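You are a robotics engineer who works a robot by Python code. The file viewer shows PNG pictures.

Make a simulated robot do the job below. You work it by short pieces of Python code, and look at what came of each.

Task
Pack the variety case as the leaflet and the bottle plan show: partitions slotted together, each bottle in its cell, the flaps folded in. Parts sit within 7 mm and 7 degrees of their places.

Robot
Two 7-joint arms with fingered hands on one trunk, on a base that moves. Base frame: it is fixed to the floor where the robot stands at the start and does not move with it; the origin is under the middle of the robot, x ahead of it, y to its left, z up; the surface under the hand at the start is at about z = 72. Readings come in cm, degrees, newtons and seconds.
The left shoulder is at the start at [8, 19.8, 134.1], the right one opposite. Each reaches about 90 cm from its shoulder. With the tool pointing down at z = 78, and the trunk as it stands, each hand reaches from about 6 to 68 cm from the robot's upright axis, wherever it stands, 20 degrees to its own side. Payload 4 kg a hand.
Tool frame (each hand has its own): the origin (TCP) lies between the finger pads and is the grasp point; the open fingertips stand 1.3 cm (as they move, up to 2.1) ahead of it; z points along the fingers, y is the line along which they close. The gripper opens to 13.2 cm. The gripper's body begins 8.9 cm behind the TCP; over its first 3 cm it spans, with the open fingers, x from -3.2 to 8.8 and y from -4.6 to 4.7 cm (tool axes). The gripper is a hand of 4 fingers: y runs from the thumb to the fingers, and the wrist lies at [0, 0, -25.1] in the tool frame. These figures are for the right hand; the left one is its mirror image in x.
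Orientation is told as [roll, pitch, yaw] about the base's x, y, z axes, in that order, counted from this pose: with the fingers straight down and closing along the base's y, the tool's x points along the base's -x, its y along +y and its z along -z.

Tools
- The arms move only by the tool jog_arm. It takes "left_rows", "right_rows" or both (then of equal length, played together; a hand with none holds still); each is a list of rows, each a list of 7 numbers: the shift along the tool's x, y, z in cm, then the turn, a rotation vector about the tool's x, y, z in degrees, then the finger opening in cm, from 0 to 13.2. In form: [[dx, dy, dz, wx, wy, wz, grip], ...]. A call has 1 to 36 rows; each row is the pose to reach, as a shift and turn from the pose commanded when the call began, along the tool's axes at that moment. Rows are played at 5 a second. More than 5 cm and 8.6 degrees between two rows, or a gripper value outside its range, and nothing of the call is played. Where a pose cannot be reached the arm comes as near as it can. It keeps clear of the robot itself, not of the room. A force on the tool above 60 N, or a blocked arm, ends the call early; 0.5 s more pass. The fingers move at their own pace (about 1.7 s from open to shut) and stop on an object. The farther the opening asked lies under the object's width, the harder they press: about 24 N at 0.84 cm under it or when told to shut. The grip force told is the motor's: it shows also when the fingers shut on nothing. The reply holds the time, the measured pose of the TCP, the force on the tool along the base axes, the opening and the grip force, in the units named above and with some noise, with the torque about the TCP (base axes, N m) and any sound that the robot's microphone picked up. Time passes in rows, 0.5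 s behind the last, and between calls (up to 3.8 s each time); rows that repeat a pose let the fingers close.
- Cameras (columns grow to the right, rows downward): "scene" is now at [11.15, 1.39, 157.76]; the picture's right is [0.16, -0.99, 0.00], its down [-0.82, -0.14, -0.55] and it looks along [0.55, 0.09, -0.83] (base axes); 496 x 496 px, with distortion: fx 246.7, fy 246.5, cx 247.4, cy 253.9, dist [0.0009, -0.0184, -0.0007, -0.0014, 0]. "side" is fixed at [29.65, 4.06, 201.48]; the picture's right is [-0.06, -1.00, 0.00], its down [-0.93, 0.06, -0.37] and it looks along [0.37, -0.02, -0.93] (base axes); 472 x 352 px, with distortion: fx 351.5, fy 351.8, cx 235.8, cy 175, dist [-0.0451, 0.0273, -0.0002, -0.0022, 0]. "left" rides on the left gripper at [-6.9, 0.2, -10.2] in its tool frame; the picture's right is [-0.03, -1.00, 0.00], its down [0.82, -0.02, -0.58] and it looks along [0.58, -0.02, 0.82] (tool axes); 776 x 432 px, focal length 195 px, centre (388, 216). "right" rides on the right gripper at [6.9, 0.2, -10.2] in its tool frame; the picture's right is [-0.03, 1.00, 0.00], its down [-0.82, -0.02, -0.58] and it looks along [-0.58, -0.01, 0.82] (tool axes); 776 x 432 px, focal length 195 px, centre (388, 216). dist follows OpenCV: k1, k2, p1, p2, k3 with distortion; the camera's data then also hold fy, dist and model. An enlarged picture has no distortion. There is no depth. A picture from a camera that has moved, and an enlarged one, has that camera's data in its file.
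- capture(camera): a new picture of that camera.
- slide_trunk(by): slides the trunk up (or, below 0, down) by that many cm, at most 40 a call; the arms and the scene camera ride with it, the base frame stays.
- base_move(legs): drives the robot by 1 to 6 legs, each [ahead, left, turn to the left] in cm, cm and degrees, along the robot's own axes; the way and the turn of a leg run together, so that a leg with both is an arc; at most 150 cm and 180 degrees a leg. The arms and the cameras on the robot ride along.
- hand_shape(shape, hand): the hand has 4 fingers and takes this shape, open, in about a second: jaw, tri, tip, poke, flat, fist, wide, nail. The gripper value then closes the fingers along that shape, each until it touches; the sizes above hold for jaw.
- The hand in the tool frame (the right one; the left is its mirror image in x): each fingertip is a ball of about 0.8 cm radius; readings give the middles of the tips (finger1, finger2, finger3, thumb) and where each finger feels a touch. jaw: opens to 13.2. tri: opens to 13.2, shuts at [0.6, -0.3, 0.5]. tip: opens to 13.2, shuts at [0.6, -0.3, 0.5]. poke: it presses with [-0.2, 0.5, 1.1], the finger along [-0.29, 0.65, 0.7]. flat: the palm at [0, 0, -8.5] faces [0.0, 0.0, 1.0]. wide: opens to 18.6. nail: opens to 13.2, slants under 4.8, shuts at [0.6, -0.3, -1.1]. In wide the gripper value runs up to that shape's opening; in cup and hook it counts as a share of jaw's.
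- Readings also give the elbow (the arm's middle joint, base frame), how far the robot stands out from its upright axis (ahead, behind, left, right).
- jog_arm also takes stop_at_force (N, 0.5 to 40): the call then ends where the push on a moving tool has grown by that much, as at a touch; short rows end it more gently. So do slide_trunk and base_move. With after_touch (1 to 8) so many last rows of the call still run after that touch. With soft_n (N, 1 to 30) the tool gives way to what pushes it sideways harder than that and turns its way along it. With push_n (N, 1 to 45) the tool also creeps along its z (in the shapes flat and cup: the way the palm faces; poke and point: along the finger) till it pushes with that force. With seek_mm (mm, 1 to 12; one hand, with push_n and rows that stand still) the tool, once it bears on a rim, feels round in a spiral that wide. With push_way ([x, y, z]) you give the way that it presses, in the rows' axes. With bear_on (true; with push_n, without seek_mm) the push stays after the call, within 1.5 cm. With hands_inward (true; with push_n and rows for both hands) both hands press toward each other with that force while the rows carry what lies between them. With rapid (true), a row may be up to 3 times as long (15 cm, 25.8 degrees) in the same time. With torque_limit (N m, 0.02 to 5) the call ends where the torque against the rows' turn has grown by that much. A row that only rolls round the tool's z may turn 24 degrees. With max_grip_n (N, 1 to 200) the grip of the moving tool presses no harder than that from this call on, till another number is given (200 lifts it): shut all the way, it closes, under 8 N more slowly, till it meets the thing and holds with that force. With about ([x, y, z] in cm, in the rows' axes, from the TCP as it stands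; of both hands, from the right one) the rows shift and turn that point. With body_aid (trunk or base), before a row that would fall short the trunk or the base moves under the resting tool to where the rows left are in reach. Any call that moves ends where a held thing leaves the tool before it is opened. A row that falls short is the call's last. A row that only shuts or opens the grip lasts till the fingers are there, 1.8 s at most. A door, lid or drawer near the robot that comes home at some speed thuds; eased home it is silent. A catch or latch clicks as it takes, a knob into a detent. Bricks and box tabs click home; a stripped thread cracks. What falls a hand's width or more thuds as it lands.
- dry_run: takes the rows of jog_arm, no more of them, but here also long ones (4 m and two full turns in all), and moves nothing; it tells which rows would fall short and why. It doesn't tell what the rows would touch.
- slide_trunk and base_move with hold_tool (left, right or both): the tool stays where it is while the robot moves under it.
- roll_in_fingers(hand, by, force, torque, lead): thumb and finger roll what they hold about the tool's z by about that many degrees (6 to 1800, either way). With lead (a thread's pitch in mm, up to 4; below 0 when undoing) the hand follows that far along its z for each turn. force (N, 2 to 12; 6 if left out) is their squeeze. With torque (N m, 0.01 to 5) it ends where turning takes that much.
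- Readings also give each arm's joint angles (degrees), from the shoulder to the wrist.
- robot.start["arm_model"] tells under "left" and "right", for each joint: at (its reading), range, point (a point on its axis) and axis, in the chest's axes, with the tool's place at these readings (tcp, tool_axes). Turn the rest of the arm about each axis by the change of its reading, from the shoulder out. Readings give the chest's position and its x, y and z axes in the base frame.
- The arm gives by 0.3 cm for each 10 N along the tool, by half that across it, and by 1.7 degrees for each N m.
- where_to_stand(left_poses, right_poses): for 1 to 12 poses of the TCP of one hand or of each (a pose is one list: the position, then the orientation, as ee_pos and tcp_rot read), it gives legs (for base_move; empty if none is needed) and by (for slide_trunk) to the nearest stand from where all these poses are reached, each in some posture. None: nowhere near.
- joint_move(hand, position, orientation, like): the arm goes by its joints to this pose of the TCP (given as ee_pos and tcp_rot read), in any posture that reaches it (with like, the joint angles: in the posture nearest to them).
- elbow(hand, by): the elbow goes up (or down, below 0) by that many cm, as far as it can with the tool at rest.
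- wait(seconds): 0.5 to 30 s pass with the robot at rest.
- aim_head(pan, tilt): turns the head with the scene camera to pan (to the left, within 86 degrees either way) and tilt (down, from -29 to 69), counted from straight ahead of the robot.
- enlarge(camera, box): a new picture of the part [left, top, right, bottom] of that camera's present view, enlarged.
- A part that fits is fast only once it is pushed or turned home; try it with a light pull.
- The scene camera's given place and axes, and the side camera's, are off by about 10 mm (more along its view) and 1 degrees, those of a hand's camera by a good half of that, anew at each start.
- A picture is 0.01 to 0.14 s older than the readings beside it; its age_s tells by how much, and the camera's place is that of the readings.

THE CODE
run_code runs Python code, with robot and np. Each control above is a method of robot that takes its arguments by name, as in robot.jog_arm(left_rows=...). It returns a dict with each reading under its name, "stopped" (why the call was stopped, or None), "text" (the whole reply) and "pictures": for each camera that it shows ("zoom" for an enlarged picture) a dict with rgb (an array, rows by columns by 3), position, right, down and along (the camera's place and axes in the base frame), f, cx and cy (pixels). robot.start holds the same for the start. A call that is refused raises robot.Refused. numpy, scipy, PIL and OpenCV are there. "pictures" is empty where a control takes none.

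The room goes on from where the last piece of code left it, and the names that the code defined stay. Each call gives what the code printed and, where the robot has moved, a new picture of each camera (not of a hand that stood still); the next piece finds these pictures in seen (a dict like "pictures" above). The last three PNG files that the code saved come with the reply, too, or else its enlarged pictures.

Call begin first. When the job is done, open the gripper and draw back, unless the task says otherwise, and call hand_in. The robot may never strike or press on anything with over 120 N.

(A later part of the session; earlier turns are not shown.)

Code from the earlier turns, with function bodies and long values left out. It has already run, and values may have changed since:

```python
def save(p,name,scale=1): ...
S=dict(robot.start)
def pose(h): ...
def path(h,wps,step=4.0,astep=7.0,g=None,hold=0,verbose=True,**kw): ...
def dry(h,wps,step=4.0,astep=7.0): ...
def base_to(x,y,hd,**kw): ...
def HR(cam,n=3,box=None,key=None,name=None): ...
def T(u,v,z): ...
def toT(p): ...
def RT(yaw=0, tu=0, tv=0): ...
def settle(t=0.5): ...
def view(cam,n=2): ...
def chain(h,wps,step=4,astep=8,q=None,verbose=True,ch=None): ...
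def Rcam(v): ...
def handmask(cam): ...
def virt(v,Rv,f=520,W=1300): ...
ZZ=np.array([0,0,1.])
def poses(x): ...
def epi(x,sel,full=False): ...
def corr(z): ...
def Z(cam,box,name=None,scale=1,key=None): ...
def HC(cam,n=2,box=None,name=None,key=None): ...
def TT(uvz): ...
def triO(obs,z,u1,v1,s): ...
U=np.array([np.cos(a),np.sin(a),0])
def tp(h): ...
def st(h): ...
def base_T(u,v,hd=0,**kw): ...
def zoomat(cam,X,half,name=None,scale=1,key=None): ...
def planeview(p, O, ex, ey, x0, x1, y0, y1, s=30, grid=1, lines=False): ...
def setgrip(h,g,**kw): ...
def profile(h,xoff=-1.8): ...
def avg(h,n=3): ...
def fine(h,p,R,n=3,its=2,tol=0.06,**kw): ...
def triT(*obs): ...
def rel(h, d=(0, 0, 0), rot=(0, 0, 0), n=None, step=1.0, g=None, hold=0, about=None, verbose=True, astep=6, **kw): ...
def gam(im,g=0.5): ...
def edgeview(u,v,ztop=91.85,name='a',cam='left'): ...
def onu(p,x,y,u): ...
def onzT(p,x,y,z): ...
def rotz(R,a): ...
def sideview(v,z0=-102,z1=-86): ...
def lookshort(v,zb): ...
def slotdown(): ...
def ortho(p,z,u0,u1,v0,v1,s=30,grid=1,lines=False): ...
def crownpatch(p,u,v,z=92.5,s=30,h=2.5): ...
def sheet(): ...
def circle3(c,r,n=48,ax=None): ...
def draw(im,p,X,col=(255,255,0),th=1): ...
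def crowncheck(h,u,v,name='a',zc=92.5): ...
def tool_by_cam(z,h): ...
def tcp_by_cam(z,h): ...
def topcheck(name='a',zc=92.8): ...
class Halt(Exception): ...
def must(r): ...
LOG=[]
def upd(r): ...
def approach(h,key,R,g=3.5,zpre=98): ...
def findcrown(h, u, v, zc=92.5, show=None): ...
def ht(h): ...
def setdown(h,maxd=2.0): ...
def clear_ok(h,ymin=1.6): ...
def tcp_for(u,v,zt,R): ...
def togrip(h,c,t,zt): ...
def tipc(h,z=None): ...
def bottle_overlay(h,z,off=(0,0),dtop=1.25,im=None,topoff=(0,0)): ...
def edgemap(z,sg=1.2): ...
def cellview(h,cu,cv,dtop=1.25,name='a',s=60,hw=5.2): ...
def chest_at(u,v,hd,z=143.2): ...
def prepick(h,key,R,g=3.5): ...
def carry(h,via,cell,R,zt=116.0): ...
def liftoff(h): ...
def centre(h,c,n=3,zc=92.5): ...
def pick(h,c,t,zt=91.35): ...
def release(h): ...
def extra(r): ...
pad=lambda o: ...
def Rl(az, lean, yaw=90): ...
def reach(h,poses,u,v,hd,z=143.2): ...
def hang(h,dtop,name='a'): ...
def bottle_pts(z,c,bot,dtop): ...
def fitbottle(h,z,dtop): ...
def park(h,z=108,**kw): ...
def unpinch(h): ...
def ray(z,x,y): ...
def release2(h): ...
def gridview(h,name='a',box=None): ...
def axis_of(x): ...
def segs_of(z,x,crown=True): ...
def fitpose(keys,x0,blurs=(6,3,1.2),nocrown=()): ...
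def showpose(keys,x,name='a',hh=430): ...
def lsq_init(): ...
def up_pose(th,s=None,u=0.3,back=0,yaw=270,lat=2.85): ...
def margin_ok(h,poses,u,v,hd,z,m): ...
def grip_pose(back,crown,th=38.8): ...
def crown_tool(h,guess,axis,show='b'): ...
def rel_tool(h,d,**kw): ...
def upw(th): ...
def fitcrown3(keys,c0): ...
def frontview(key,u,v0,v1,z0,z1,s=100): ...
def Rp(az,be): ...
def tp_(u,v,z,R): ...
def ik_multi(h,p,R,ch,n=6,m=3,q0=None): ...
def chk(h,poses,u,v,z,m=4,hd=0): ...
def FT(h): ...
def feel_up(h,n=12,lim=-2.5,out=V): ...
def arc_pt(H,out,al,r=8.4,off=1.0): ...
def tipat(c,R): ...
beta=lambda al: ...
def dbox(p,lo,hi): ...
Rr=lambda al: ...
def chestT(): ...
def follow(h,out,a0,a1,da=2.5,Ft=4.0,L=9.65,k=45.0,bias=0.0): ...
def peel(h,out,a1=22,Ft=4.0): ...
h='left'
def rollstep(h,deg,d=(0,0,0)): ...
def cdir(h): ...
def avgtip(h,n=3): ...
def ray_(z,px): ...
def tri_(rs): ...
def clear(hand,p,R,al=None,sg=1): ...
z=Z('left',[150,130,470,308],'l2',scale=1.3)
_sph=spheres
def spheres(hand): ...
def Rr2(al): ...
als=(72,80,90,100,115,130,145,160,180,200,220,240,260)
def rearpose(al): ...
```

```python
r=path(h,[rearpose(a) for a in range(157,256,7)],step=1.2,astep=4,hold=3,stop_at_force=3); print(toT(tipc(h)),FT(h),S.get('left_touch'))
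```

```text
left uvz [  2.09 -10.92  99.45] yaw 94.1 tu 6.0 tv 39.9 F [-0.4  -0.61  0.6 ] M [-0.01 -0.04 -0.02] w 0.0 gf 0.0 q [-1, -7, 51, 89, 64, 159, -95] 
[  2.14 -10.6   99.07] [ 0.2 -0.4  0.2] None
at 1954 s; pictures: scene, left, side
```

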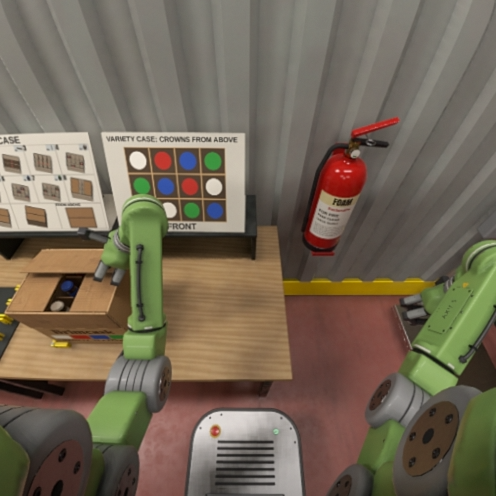

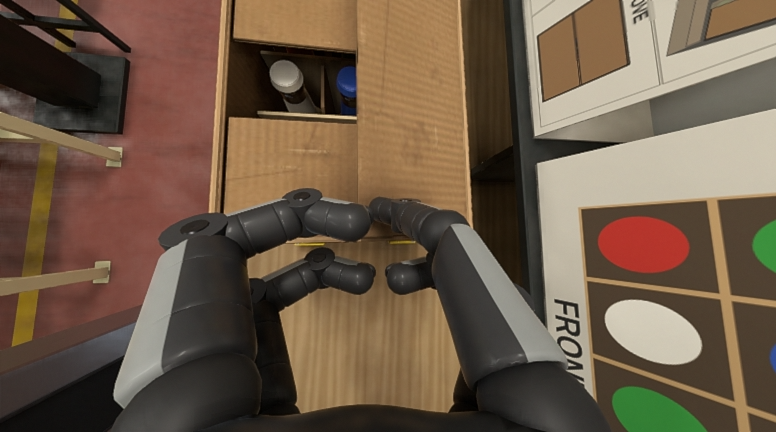

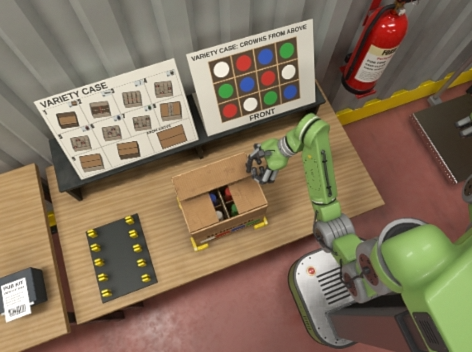

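```python
Ra=pose(h)[1]
must(path(h,[tp_(1.75,-10.4,97.7,Ra)],step=0.5,hold=3,stop_at_force=2.5))
print(avgtip(h,2),FT(h),cdir(h))
for i in range(6):
    rel(h,(0,0,-0.13),hold=3,verbose=False); print(i,toT(tipc(h)),FT(h),cdir(h))
    if FT(h)[2]>1.3: break
print(avgtip(h,3))
rel(h,(0,-1.5,2.5),step=1.0,hold=2)
```

```text
left uvz [  1.6  -10.59  98.06] yaw 94.1 tu 6.0 tv 39.9 F [ 0.07 -0.44  0.5 ] M [-0.02 -0.04  0.02] w 0.0 gf 0.1 q [0, -8, 49, 91, 69, 154, -90] 
[  1.65 -10.27  97.68] [0.2 0.2 0.1] None
0 [  1.67 -10.37  97.5 ] [-0.1 -0.  -0. ] None
1 [  1.63 -10.3   97.41] [-0.2 -0.1 -0.2] None
2 [  1.55 -10.3   97.29] [-0.2 -0.1 -0.1] None
3 [  1.63 -10.22  97.12] [-0.  -0.5  0.5] None
4 [  1.65 -10.33  97.02] [ 0.  -0.1  0.7] [ 0.09 -0.18 -1.02]
5 [  1.63 -10.35  97.01] [-0.1  0.4  1.6] [ 0.05 -0.04 -0.9 ]
[  1.63 -10.34  97.03]
left uvz [  1.72 -12.07  99.82] yaw 94.1 tu 5.8 tv 40.0 F [-0.24  0.91 -0.2 ] M [-0.02  0.01  0.01] w 0.0 gf 0.1 q [-3, -10, 55, 86, 65, 158, -91]
at 1965 s; pictures: scene, left, side
```

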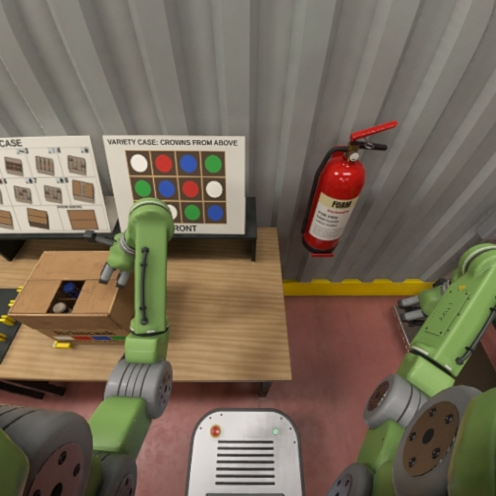

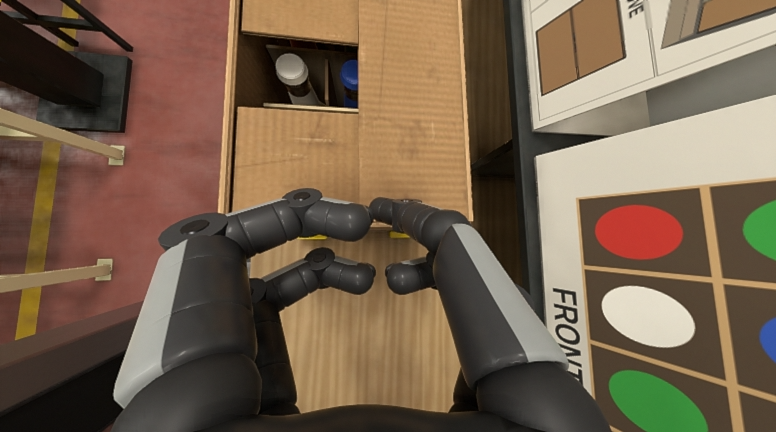

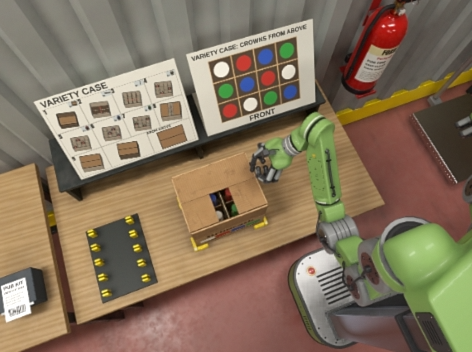

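```python
rel(h,(0,-3,4),step=2.0)
def frontpose(al,az,v=0,r=8.4):
    off=np.interp(al,[20,100,270],[1.0,1.25,1.0]); return tipat(arc_pt(T(-9.55,v,96.0),-U,al,r=r,off=off),Rp(az,beta(al)))
res=[]
for bu in (-62,-68,-74,-80):
  for bv in (-40,-28,-16,-4,8):
    for az in (0,14):
        lo=[tp_(-10.6,0,85.3,Rp(az,90)),tp_(-13.6,0,86.5,Rp(az,90))]+[frontpose(a,az) for a in (20,60,100)]
        hi=[frontpose(a,az) for a in (100,140,180,220,268)]
        e1,q1=chk(h,lo,bu,bv,126); e2,q2=chk(h,hi,bu,bv,132)
        if e1+e2<3: print(bu,bv,az,e1,e2,q1[0],q1[-1],q2[-1])
print(robot.start['arm_model']['left']['range'])
```

```text
left uvz [  1.61 -15.32 103.7 ] yaw 94.1 tu 5.7 tv 40.0 F [-0.35 -0.1   0.4 ] M [0.03 0.01 0.01] w 0.0 gf 0.2 q [-8, -17, 72, 74, 60, 162, -91] 
-62 -40 0 0.01 0.01 [48, -30, 41, 66, 117, -58, -92] [60, -57, 69, 90, 86, -78, -46] [26, -3, 76, 35, 43, -102, 7]
-62 8 14 0.0 0.0 [-61, -3, 30, 49, 60, 90, -102] [-70, -23, 56, 74, 74, 108, -143] [-36, 16, 58, 34, 125, 109, -168]
-68 -40 0 0.01 0.01 [40, -21, 39, 60, 117, -49, -96] [49, -51, 72, 80, 77, -66, -44] [23, 14, 66, 23, 39, -95, 6]
-68 -4 14 0.0 2.1 [-42, -15, 32, 62, 65, 66, -94] [-49, -39, 58, 88, 91, 85, -140] [-22, 13, 78, 6, 137, 89, -168]
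-68 8 14 0.0 0.0 [-54, 6, 25, 44, 61, 81, -97] [-61, -17, 54, 70, 81, 98, -140] [-32, 33, 41, 29, 130, 102, -167]
-74 -40 0 0.01 0.01 [34, -10, 34, 53, 119, -42, -101] [41, -43, 76, 69, 70, -58, -42] [21, 35, 50, 11, 34, -85, 3]
-74 -4 14 0.0 1.87 [-35, -4, 27, 55, 64, 59, -90] [-41, -31, 58, 80, 98, 76, -141] [-19, 34, 54, 6, 139, 85, -168]
-74 8 14 0.01 0.0 [-48, 19, 17, 36, 59, 75, -90] [-54, -9, 50, 65, 88, 89, -139] [-29, 58, 15, 21, 135, 89, -161]
-80 -40 0 0.01 0.01 [29, 5, 25, 46, 124, -38, -108] [34, -32, 77, 55, 65, -51, -41] [19, 68, 8, 12, 30, -74, -1]
-80 -4 14 0.0 0.01 [-31, 10, 20, 45, 61, 55, -84] [-35, -20, 57, 69, 104, 69, -141] [-17, 65, 12, 11, 143, 78, -168]
[[-107.0, 107.0], [-66.0, 124.0], [-26.0, 95.0], [2.0, 147.0], [-164.0, 164.0], [-164.0, 164.0], [-172.0, 172.0]]
at 1966 s; pictures: scene, left, side
```

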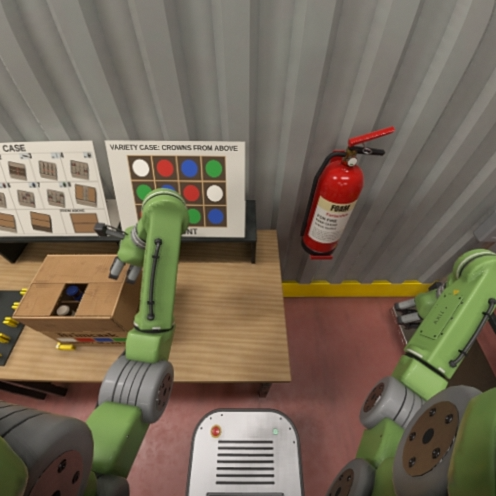

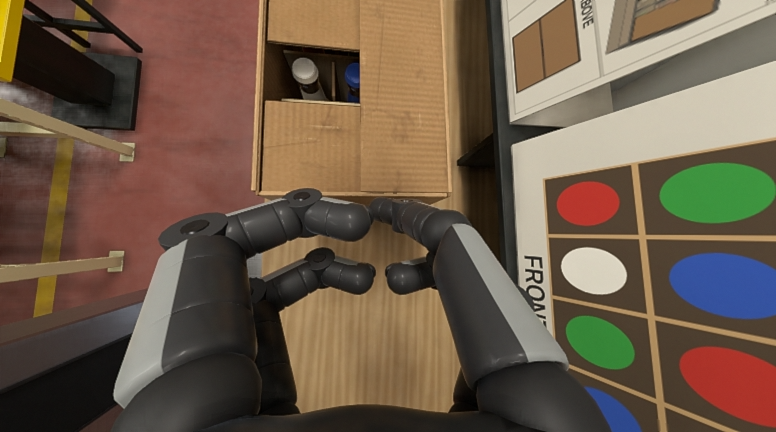

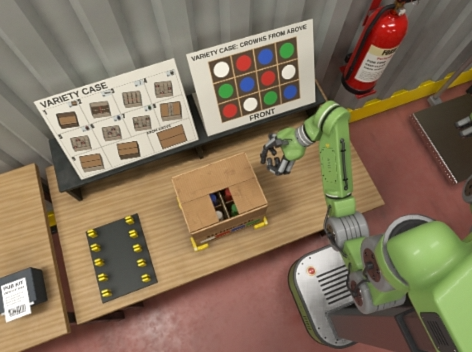

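```python
for bu,bv,az in ((-68,4,14),(-68,0,20),(-66,0,22),(-68,4,20),(-70,-4,24),(-66,8,18)):
    lo=[tp_(-10.6,0,85.3,Rp(az,90)),tp_(-13.6,0,86.5,Rp(az,90))]+[frontpose(a,az) for a in (20,60,100)]
    hi=[frontpose(a,az) for a in (100,140,180,220,268)]
    e1,q1=chk(h,lo,bu,bv,126); e2,q2=chk(h,hi,bu,bv,132); print(bu,bv,az,e1,e2,q1[0],q1[-1],q2[-1])
wp=[tp_(-2,-24,102,Rl(75,45,-10)),tp_(4,-32,98,Rl(55,55,-40))]
print(dry(h,wp)); print([clear(h,*w) for w in wp])
```

```text
-68 4 14 0.0 0.0 [-50, -2, 29, 50, 62, 77, -97] [-58, -25, 56, 76, 84, 95, -141] [-29, 25, 56, 21, 132, 99, -168]
-68 0 20 0.0 0.0 [-48, -4, 30, 51, 62, 81, -99] [-56, -27, 57, 78, 81, 99, -141] [-26, 22, 55, 27, 129, 103, -168]
-66 0 22 0.0 0.0 [-51, -6, 31, 51, 61, 87, -102] [-59, -28, 57, 78, 77, 105, -142] [-27, 17, 58, 32, 126, 108, -168]
-68 4 20 0.0 0.0 [-52, 4, 27, 45, 60, 86, -99] [-59, -19, 55, 72, 78, 103, -141] [-30, 29, 43, 33, 127, 106, -166]
-70 -4 24 0.0 0.0 [-43, -4, 29, 51, 62, 80, -98] [-50, -28, 57, 78, 83, 96, -141] [-22, 24, 53, 27, 129, 102, -168]
-66 8 18 0.0 0.0 [-57, 7, 25, 42, 59, 90, -100] [-64, -15, 53, 68, 75, 107, -142] [-34, 30, 41, 35, 125, 108, -165]
every row is in reach
left fingertips at the last pose, as now bent (base frame): [[78.6, -24.3, 102.0], [76.0, -25.1, 99.8], [77.4, -26.5, 98.6], [78.9, -22.4, 98.1]]
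[{'shelf': (22.9, 'k'), 'board': (23.9, 'k'), 'case': (13.4, 'thumb'), 'table': (26.5, 'j')}, {'shelf': (18.0, 'thumb'), 'board': (19.6, 'thumb'), 'case': (18.5, 'j'), 'table': (20.6, 'k')}]
at 1966 s; pictures: scene, side
```

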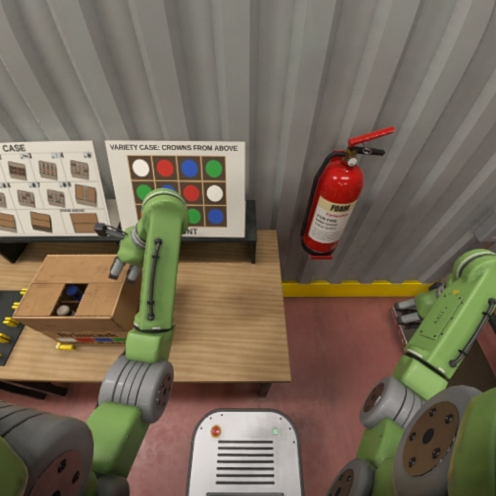

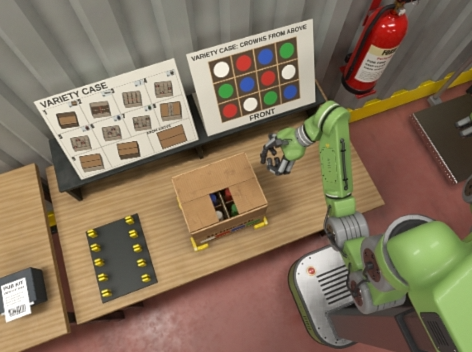

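```python
wp=[tp_(0,-23,101,Rl(85,50,0)),tp_(0,-21,89.5,Rl(88,76,0))]
print(dry(h,wp)[:200],[clear(h,*w) for w in wp])
must(path(h,wp,step=2.0,astep=5,hold=4))
z=zoomat('left',T(0.2,-12.5,96),130,'l2',scale=1.5); print(toT(z['position']))
im=planeview(z,T(0,-12.4,0),-U*-1,-ZZ,-12,12,-99,-93,s=55,grid=1,lines=False); save(gam(im,0.7),'l1.png'); save(gam(z['rgb'],0.7),'l2.png')
```

```text
every row is in reach
left fingertips at the last pose, as now bent (base frame): [[71.7, -16.5, 92.3], [71.9, -17.4, 88.8], [74.1, -16.8, 88.8], [71.9, -13.1, 89.6]] [{'shelf': (19.5, 'k'), 'board': (20.2, 'k'), 'case': (11.8, 'thumb'), 'table': (25.5, 'j')}, {'shelf': (14.1, 'k'), 'board': (7.2, 'block'), 'case': (8.6, 'thumb'), 'table': (11.2, 'block')}]
left uvz [ -0.08 -21.24  89.95] yaw 87.1 tu 2.4 tv 75.9 F [-0.09 -0.29  0.6 ] M [ 0.01 -0.03 -0.02] w 0.0 gf 0.1 q [-28, -8, 49, 44, 46, 149, -49] 
[ -0.13 -29.44  98.64]
at 1969 s; pictures: scene, left, side, l1.png, l2.png
```

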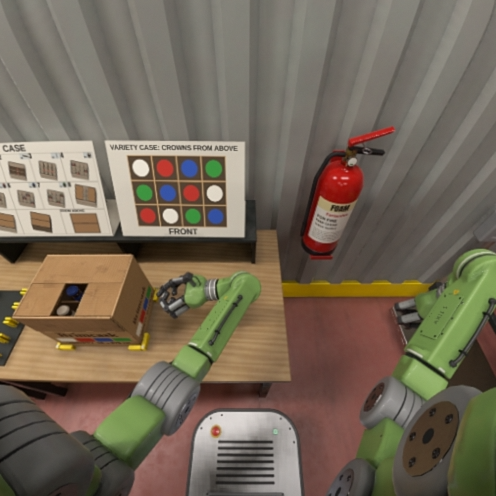

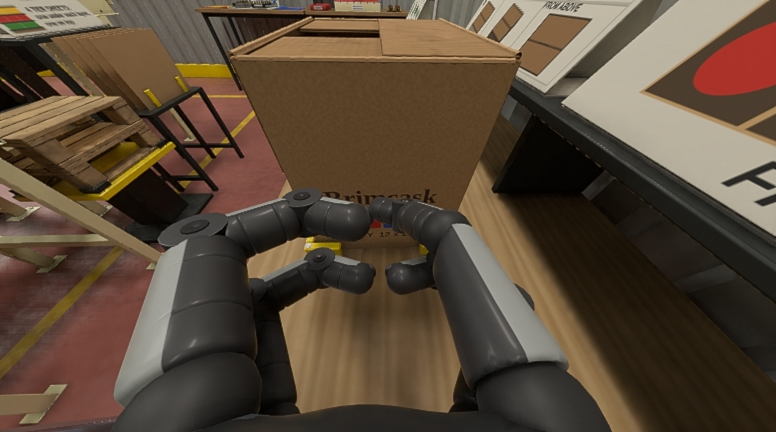

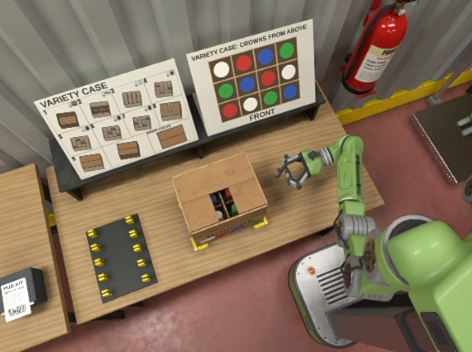

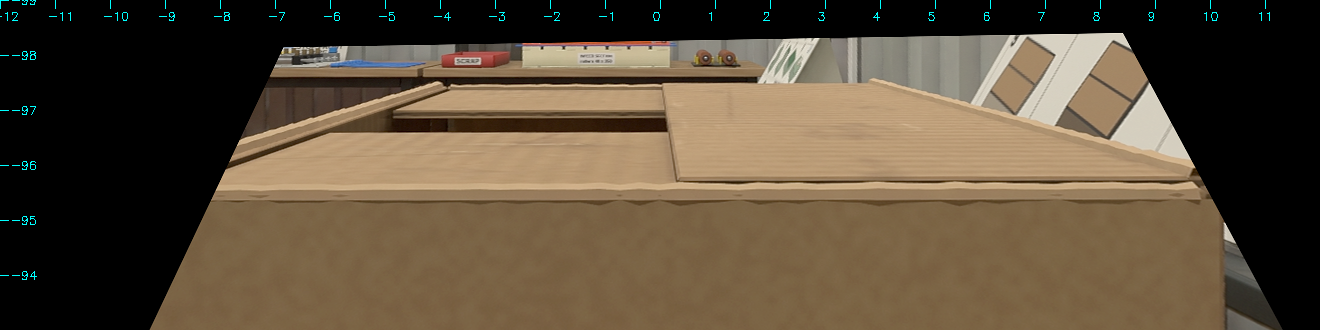

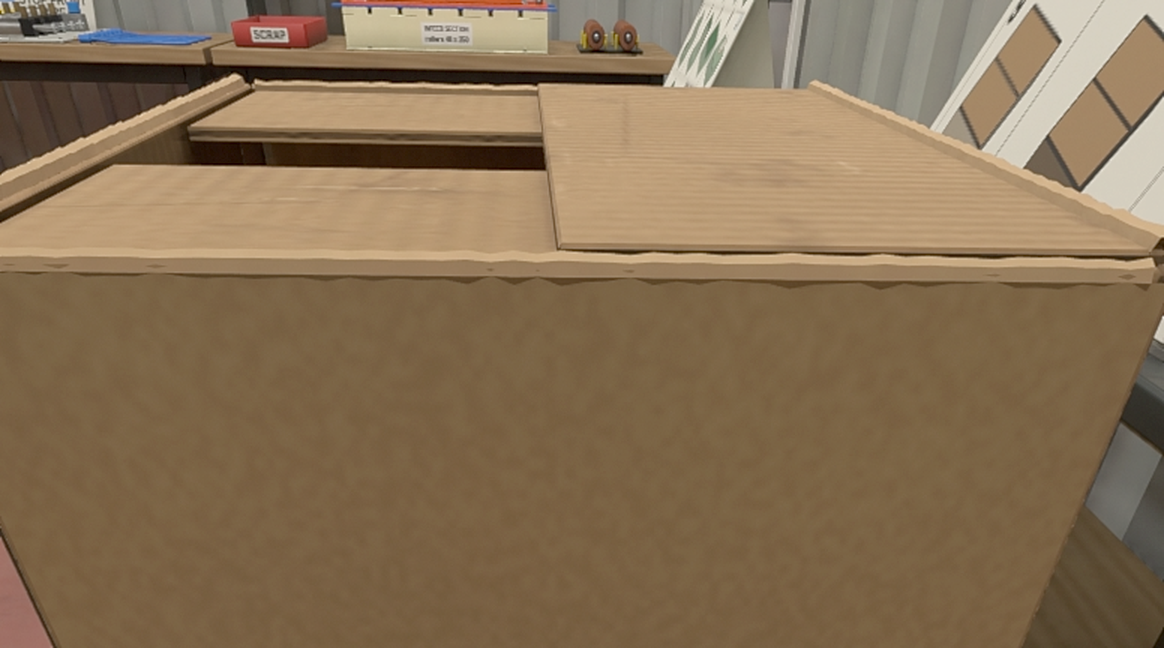

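```python
wp=[tp_(1,-30,93,Rl(70,72,-25)),tp_(3,-42,94,Rl(45,72,-60)),tp_(4,-47,93,Rp(24,78))]
t=dry(h,wp); print(t[:300],[clear(h,*w) for w in wp])
if t.startswith('every'):
    must(path(h,wp,step=3.0,astep=6,hold=2))
    print(S['stands out'])
    must(base_T(-70,-46))
    must(base_T(-68,2))
    st('left'); st('right')
```

```text
every row is in reach
left fingertips at the last pose, as now bent (base frame): [[82.2, -40.5, 94.8], [79.9, -37.9, 94.7], [79.5, -38.2, 92.5], [83.7, -36.9, 92.9]] [{'shelf': (16.6, 'k'), 'board': (17.4, 'k'), 'case': (17.6, 'j'), 'table': (14.3, 'k')}, {'shelf': (17.8, 'thumb'), 'board': (19.1, 'thumb'), 'case': (27.6, 'j'), 'table': (13.7, 'k')}, {'shelf': (17.6, 'thumb'), 'board': (18.5, 'thumb'), 'case': (32.2, 'j'), 'table': (12.3, 'k')}]
left uvz [  3.77 -47.28  92.82] yaw -65.7 tu 63.1 tv 23.7 F [ 0.5   0.26 -0.1 ] M [ 0.02 -0.02  0.02] w 0.0 gf 0.0 q [-58, -26, 66, 46, 71, 99, -118] 
[51.5, 27.5, 34.5, 52.4]
base [12.99, -58.31, 17.2] chest [12.76, -58.33, 129.31] None
  base in T [-69.71 -46.22 129.32] None
base [0.1, -12.15, 17.4] chest [0.04, -12.08, 129.25] None
  base in T [-68.23   1.81 129.25] None
left uvz [-18.77   0.93  92.86] yaw -65.1 tu 62.6 tv 24.3 F [-0.06 -0.19  0.2 ] M [-0.01 -0.03 -0.02] w 0.0 gf 0.0 q [-58, -26, 66, 46, 71, 99, -118] 
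right uvz [-31.77 -42.86  90.99] yaw -9.4 tu 0.1 tv -0.1 F [ 0.11  1.01 -0.5 ] M [-0.01  0.01  0.01] w 0.0 gf 0.1 q [41, -24, 76, 63, 115, 154, -7]
at 1981 s; pictures: scene, right, left, side
```

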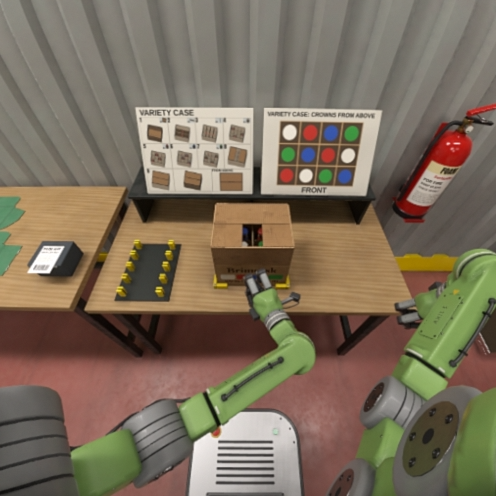

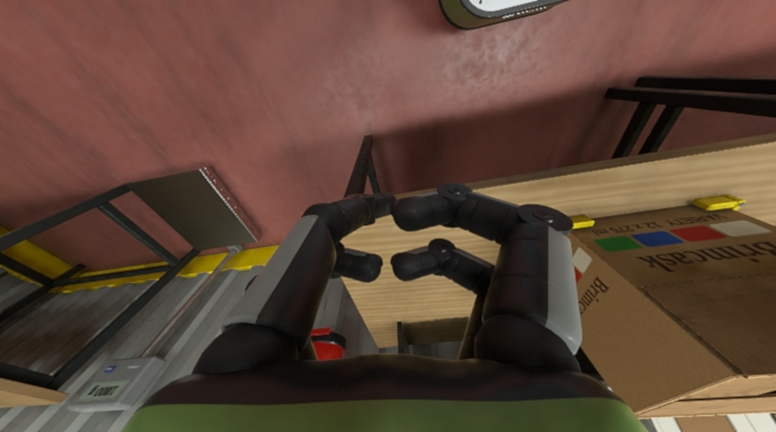

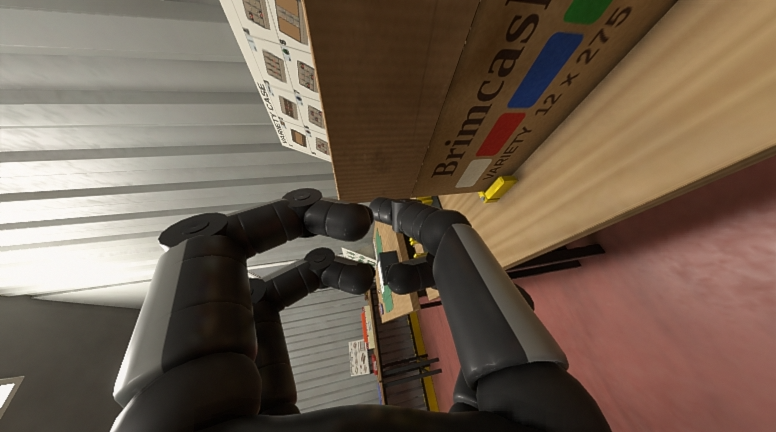

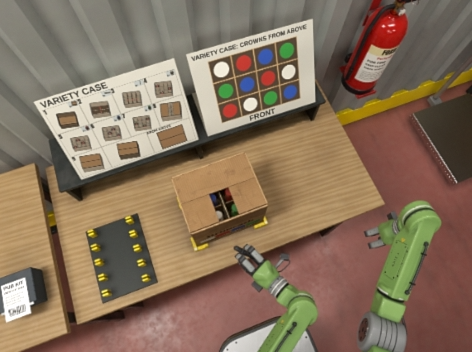

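```python
must(upd(robot.slide_trunk(by=-3.3))); settle(0.5)
AZ=16
wp=[tp_(-15,0,87,Rp(AZ,86)),tp_(-12,-1,85.3,Rp(AZ,90))]
t=dry(h,wp+[tp_(-10.5,-1,85.3,Rp(AZ,90))]+[frontpose(a,AZ,-1) for a in (20,60,100)]); print(t[:200],[clear(h,*w) for w in wp])
if t.startswith('every'):
    must(path(h,wp,step=1.5,astep=5,hold=3))
    must(path(h,[tp_(-11.25,-1,85.3,Rp(AZ,90))],step=0.4,hold=3,stop_at_force=2))
    print(FT(h),avgtip(h,2))
    for i in range(18):
        rel(h,(0.07,0,0),hold=3,verbose=False); f=FT(h); print(i,toT(tipc(h)),f,cdir(h))
        if f[0]<-1.2: break
```

```text
every row is in reach
left fingertips at the last pose, as now bent (base frame): [[46.9, -3.0, 98.4], [44.9, 0.0, 98.4], [44.3, -0.3, 96.2], [48.6, 0.3, 96.2]] [{'shelf': (36.4, 'thumb'), 'board': (4.3, 'body'), 'case': (5.4, 'thumb'), 'table': (5.4, 'k')}, {'shelf': (33.5, 'thumb'), 'board': (4.2, 'body'), 'case': (2.3, 'thumb'), 'table': (3.2, 'k')}]
left uvz [-12.7   -1.37  85.31] yaw -74.2 tu 74.2 tv 15.8 F [0.38 0.2  0.2 ] M [-0.02 -0.   -0.02] w 0.0 gf 0.1 q [-52, -10, 47, 36, 60, 81, -94] 
left uvz [-11.54  -1.21  85.26] yaw -73.8 tu 73.8 tv 16.2 F [ 0.68 -0.84  0.1 ] M [-0.01  0.    0.01] w 0.0 gf 0.1 q [-50, -8, 45, 35, 59, 80, -93] 
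[-0.2 -0.1 -0.2] [-11.06  -1.07  85.26]
0 [-11.07  -0.84  85.25] [-0.  -0.1 -0.1] None
1 [-10.96  -0.92  85.13] [ 0.2  0.4 -0.2] None
2 [-10.93  -0.9   85.25] [ 0.1  0.3 -0.2] None
3 [-10.78  -0.79  85.29] [-0.3  0.1  0.3] None
4 [-10.78  -0.85  85.21] [ 0.5 -0.2  0. ] None
5 [-10.73  -0.84  85.26] [-1.3 -0.3 -0.2] [1.07 0.19 0.11]
at 1993 s; pictures: scene, right, left, side
```

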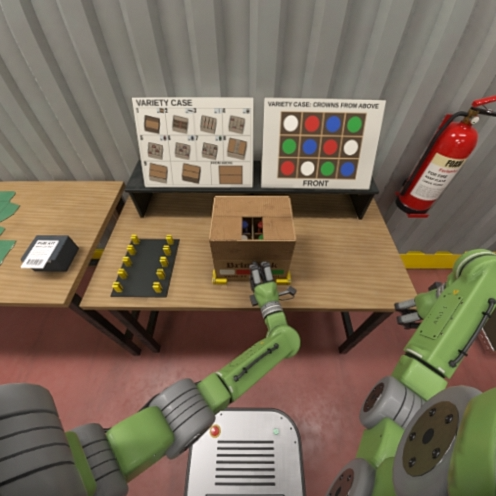

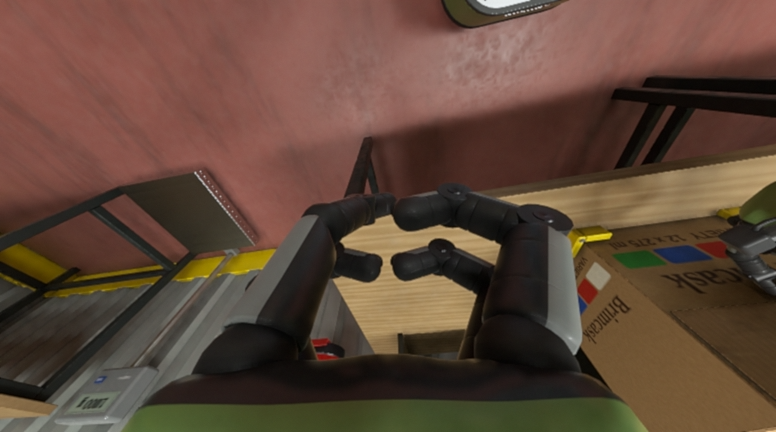

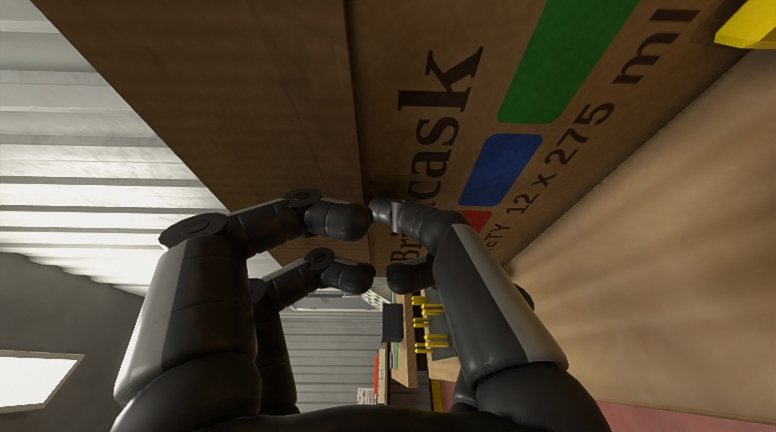

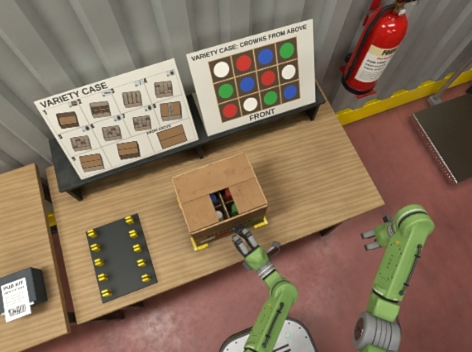

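```python
ok=feel_up(h,lim=-2.8,out=-U); print(ok,cdir(h))
if ok: print(peel(h,-U,a1=21))
st(h)
```

```text
0 [-10.73  -0.81  85.49] [-0.  0. -0.] None
1 [-10.67  -0.96  85.46] [-1.9 -0.3 -0.6] [None, None, None, [-0.09, -0.01, 1.61]]
2 [-10.71  -0.87  85.52] [-2.6  0.1 -1.2] [None, None, None, [-0.07, 0.07, 1.6]]
3 [-10.68  -0.87  85.77] [-4.   0.1 -1.7] [None, None, None, [-0.1, 0.01, 1.64]]
4 [-10.75  -1.09  85.97] [ 0.1 -0.2 -0. ] None
5 [-10.73  -0.92  86.19] [-0.3 -0.1 -0.4] [None, None, None, [-0.22, 0.22, 1.3]]
6 [-10.8   -0.88  86.2 ] [-2.5 -0.5 -0.9] [None, None, None, [-0.11, -0.01, 1.54]]
7 [-10.77  -0.79  86.26] [-1.7  0.1 -1.1] [None, None, None, [-0.19, 0.11, 1.38]]
8 [-10.89  -0.89  86.42] [-2.7 -1.9 -1.9] [None, None, None, [-0.16, 0.04, 1.41]]
9 [-10.75  -0.72  86.51] [-2.4 -1.5 -3. ] [None, None, None, [-0.11, -0.14, 1.55]]
True [ 0.88  0.19 -0.02]
0 [-10.89  -0.85  86.53] [-0.2 -1.7 -4.4]
1 [-11.23  -0.85  86.51] [-0.5 -1.8 -5.5]
2 [-11.36  -0.75  86.35] [-0.1 -1.4 -7.6]
3 [-11.52  -0.75  86.26] [-0.5 -1.5 -7.1]
4 [-11.61  -0.91  86.32] [-0.3 -0.4 -6.6]
8.5 [-12.15  -0.84  86.49] [-1.   0.  -6.6]
11.0 [-12.44  -0.78  86.47] [-1.4 -1.7 -5.7]
13.5 [-12.93  -0.78  86.55] [-1.1 -0.3 -4.7]
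16.0 [-13.31  -0.95  86.73] [-0.8 -0.  -4. ]
18.5 [-13.7   -0.84  86.69] [-1.3 -0.1 -3.6]
21.0 [-14.07  -0.74  86.91] [-1.1 -0.3 -3.4]
21.0
left uvz [-14.55  -0.88  86.91] yaw -74.0 tu 74.0 tv 16.0 F [-0.78 -0.49 -3.  ] M [-0.02  0.11 -0.03] w 0.0 gf 0.0 q [-54, -16, 51, 40, 60, 84, -98]
at 2014 s; pictures: scene, left, side
```

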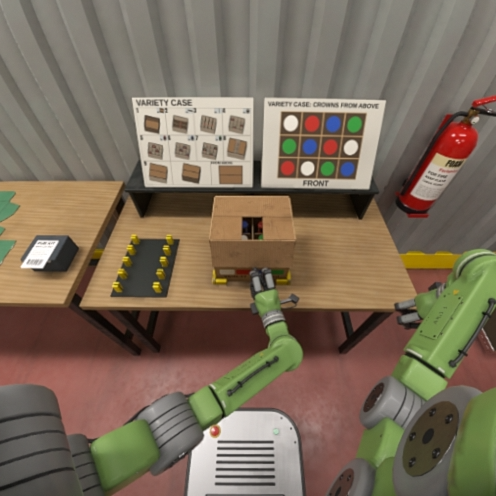

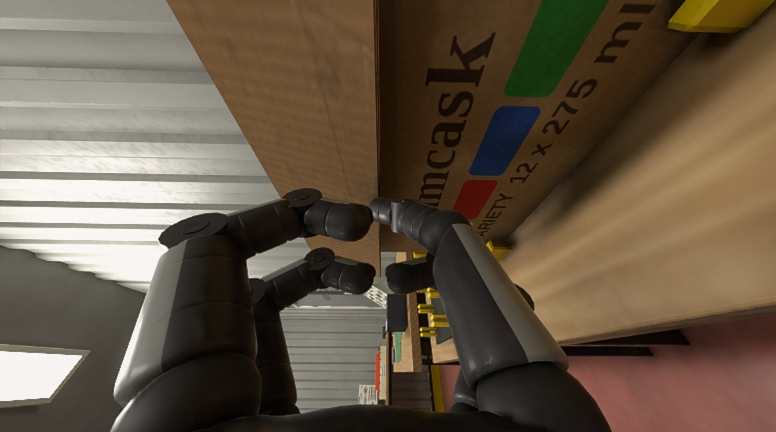

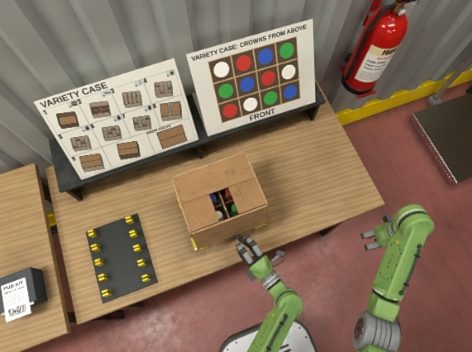

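```python
def frontpose(al,az=16,v=-0.9):
    r=np.interp(al,[20,60,100],[8.8,8.5,8.4]); off=np.interp(al,[20,100,200,270],[1.0,1.25,1.2,1.05]); return tipat(arc_pt(T(-9.65,v,96.0),-U,al,r=r,off=off),Rp(az,beta(al)))
for al in (20,30,45,60,80,100): print(al,{k:v_ for k,v_ in clear(h,*frontpose(al),al,-1).items() if k in('flap','case')})
Ra=Rp(AZ,89.5)
must(path(h,[tp_(-14.07,-0.9,85.6,Ra)],step=0.7,hold=2))
must(path(h,[tp_(-11.55,-0.9,85.7,Ra),tp_(-11.55,-0.9,86.9,Ra)],step=0.7,hold=2,stop_at_force=2.5))
r=path(h,[frontpose(a) for a in range(22,101,6)],step=1.0,astep=4,hold=3,stop_at_force=3); print(toT(tipc(h)),FT(h),S.get('left_touch'))
```

```text
20 {'case': (2.1, 'thumb'), 'flap': (-0.0, 'thumb')}
30 {'case': (3.5, 'thumb'), 'flap': (0.1, 'thumb')}
45 {'case': (5.4, 'thumb'), 'flap': (0.4, 'thumb')}
60 {'case': (6.9, 'thumb'), 'flap': (0.7, 'f')}
80 {'case': (8.3, 'thumb'), 'flap': (0.7, 'f')}
100 {'case': (8.8, 'thumb'), 'flap': (1.0, 'f')}
left uvz [-14.52  -1.12  85.73] yaw -73.8 tu 73.8 tv 16.2 F [-0.83  0.68  0.6 ] M [-0.02 -0.02  0.  ] w 0.0 gf 0.1 q [-54, -14, 49, 38, 60, 84, -97] 
left uvz [-12.06  -1.13  86.95] yaw -73.8 tu 73.8 tv 16.2 F [-0.14 -1.11  0.8 ] M [0.01 0.01 0.  ] w 0.0 gf 0.1 q [-51, -12, 50, 38, 61, 80, -97] 
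left uvz [-18.42  -1.04  96.48] yaw -74.5 tu 66.7 tv 14.8 F [-0.81 -0.58 -0.9 ] M [-0.04 -0.01  0.01] w 0.0 gf 0.0 q [-57, -37, 79, 58, 84, 92, -132] 
[-17.96  -0.91  96.33] [-0.2 -0.4  0.1] None
at 2023 s; pictures: scene, left, side
```

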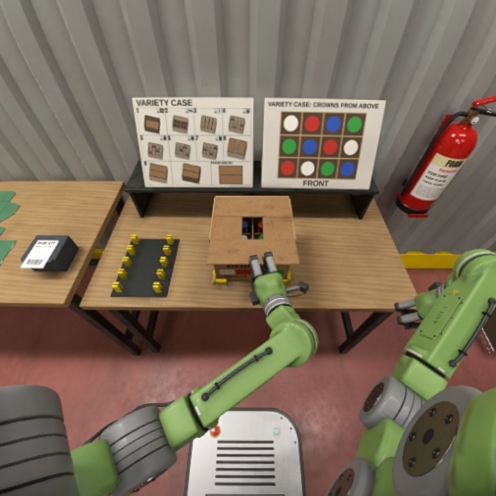

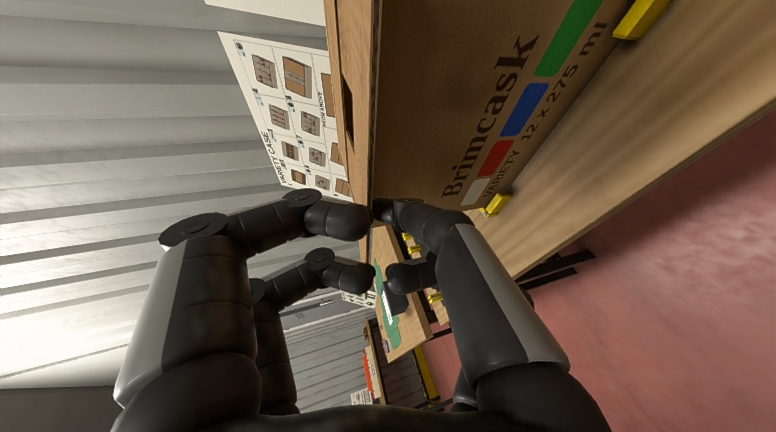

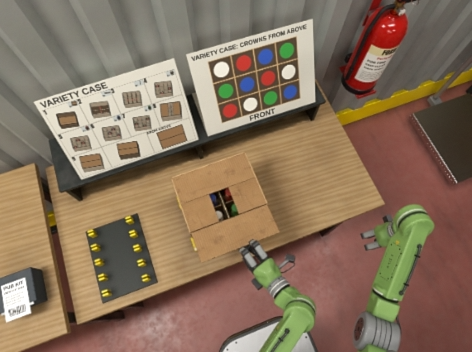

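```python
r=upd(robot.slide_trunk(by=7,hold_tool='left')); print(r['stopped']); settle(0.5); st(h); print(chestT())
wp=[frontpose(a) for a in range(106,257,7)]
t=dry(h,wp+[frontpose(269)]); print(t[:400])
print([clear(h,*frontpose(a),a,-1)['flap'] for a in (120,150,180,210,240,268)])
if t.startswith('every'):
    r=path(h,wp,step=1.2,astep=4,hold=3,stop_at_force=3); print(toT(tipc(h)),FT(h),S.get('left_touch'))
```

```text
None
left uvz [-18.38  -1.04  96.49] yaw -74.4 tu 66.7 tv 14.9 F [ 0.36 -0.53  0.2 ] M [-0.    0.03  0.02] w 0.0 gf 0.1 q [-57, -34, 73, 50, 83, 87, -120] 
[-68.27   1.73 132.53]
every row is in reach
left fingertips at the last pose, as now bent (base frame): [[65.0, 3.8, 100.9], [63.0, 6.8, 100.9], [61.2, 5.6, 99.9], [64.6, 5.6, 97.0]]
[(1.3, 'f'), (1.9, 'f'), (2.3, 'thumb'), (2.1, 'thumb'), (1.6, 'thumb'), (1.0, 'thumb')]
left uvz [-2.28 -0.83 99.74] yaw -73.9 tu 28.3 tv 7.8 F [-0.16 -0.16  0.7 ] M [-0.03 -0.02  0.03] w 0.0 gf 0.0 q [-29, 18, 66, 20, 129, 99, -166] 
[-2.05 -0.76 99.3 ] [-0.1  0.  -0.1] None
at 2035 s; pictures: scene, right, left, side
```

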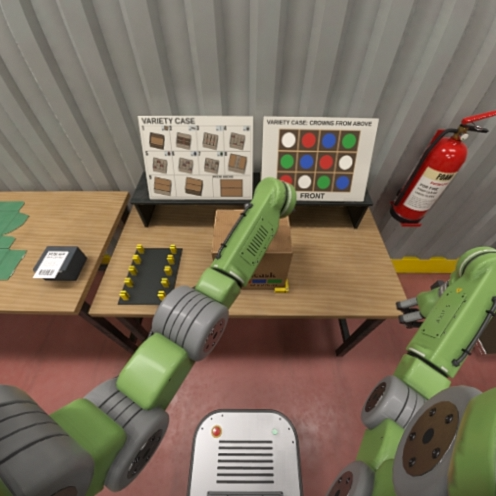

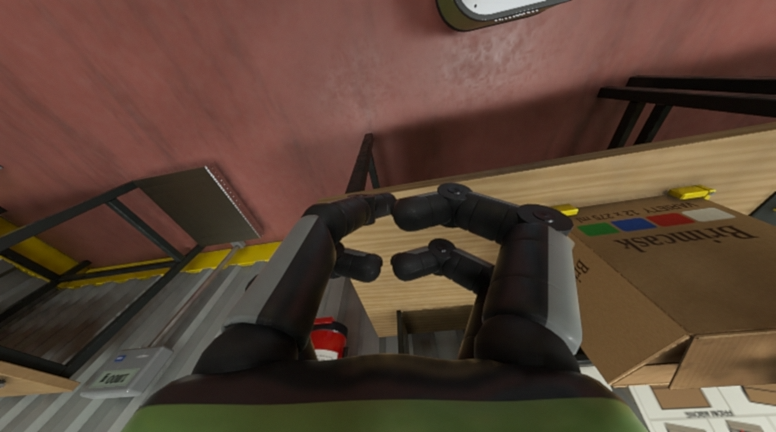

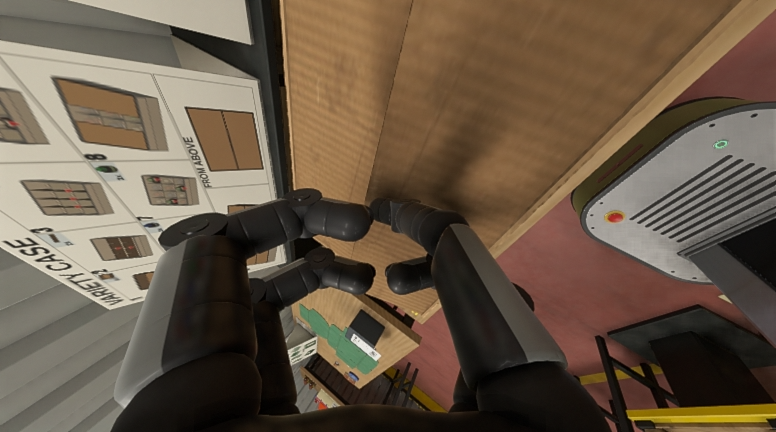

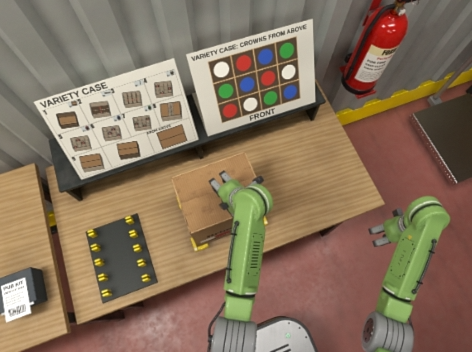

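```python
Ra=pose(h)[1]
must(path(h,[tp_(-1.9,-0.8,97.8,Ra)],step=0.5,hold=3,stop_at_force=2.5))
a=avgtip(h,2); print(a,FT(h),cdir(h)); zc=a[2]
for i in range(8):
    rel(h,(0,0,-0.11),hold=3,verbose=False); zc-=0.11; print(i,round(zc,2),toT(tipc(h)),FT(h),cdir(h))
    if FT(h)[2]>1.1 or zc<96.98: break
print(avgtip(h,3),FT(h))
rel(h,(-2,0,3.0),step=1.0,hold=2)
```

```text
left uvz [-2.19 -0.69 98.2 ] yaw -73.9 tu 28.3 tv 7.8 F [0.32 0.01 0.1 ] M [ 0.03  0.02 -0.03] w 0.0 gf 0.0 q [-29, 18, 64, 21, 130, 97, -165] 
[-1.96 -0.62 97.76] [-0.1  0.1 -0.1] None
0 97.65 [-1.94 -0.76 97.72] [-0.   0.2  0.2] None
1 97.54 [-1.73 -0.75 97.53] [0.1 0.1 0.2] None
2 97.43 [-1.8  -0.79 97.4 ] [0.1 0.2 0. ] None
3 97.32 [-1.8  -0.79 97.4 ] [ 0.1 -0.   0.2] None
4 97.21 [-1.79 -0.71 97.31] [ 0.   0.1 -0.1] None
5 97.1 [-1.84 -0.8  97.07] [0.3 0.  0.5] None
6 96.99 [-1.84 -0.83 97.06] [-0.1  0.1  0.5] None
7 96.88 [-1.71 -0.83 96.92] [0.4 0.1 0.2] None
[-1.71 -0.83 96.92] [0.1 0.3 0. ]
left uvz [ -4.03  -1.04 100.32] yaw -73.9 tu 28.3 tv 7.8 F [ 0.44  0.07 -0.4 ] M [-0.03  0.01  0.01] w 0.0 gf 0.1 q [-30, 13, 71, 22, 127, 102, -167]
at 2048 s; pictures: scene, left, side
```

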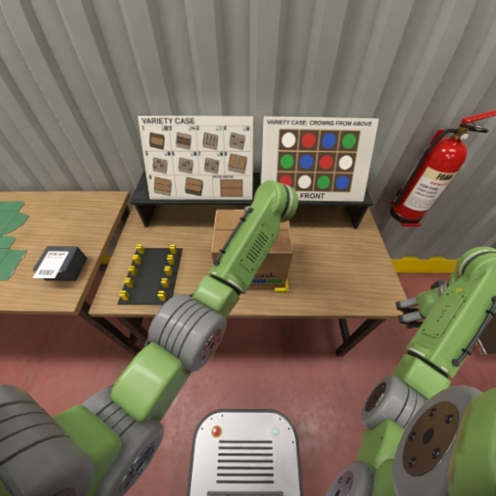

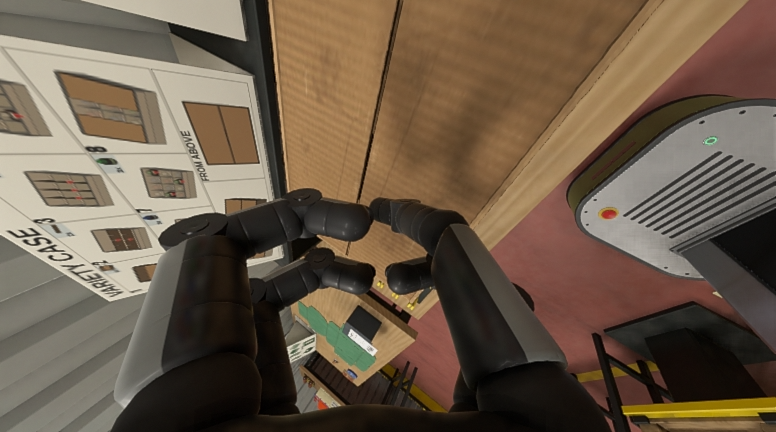

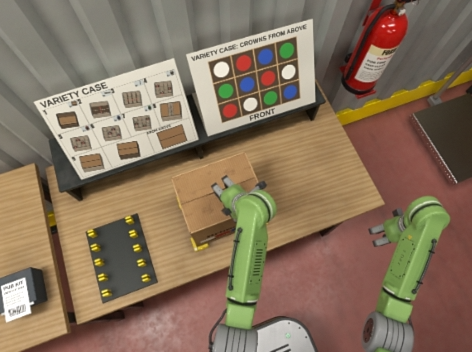

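```python
wp=[tp_(-9,-1,103,Rp(16,42)),tp_(-18,0,101,Rp(20,62)),tp_(-20,1,97,Rp(24,76))]
t=dry(h,wp); print(t[:200],[clear(h,*w)['case'] for w in wp])
if t.startswith('every'):
    must(path(h,wp,step=2.5,astep=6,hold=3))
z=zoomat('scene',T(0,0,90),55,'s2',scale=1.5)
z=zoomat('side',T(0,0,92),75,'s1',scale=1.8)
z=zoomat('scene',T(28,22,100),62,'s3',scale=2)
```

```text
every row is in reach
left fingertips at the last pose, as now bent (base frame): [[44.8, -1.7, 99.0], [42.4, 1.0, 99.0], [42.0, 0.7, 96.8], [46.2, 2.0, 97.0]] [(6.2, 'thumb'), (9.6, 'thumb'), (10.4, 'thumb')]
left uvz [-20.44   1.04  97.11] yaw -65.9 tu 62.5 tv 23.4 F [ 1.16  0.37 -0.2 ] M [ 0.    0.   -0.04] w 0.0 gf 0.0 q [-60, -32, 73, 48, 72, 101, -122]
at 2051 s; pictures: scene, left, side, s2.png, s1.png, s3.png
```

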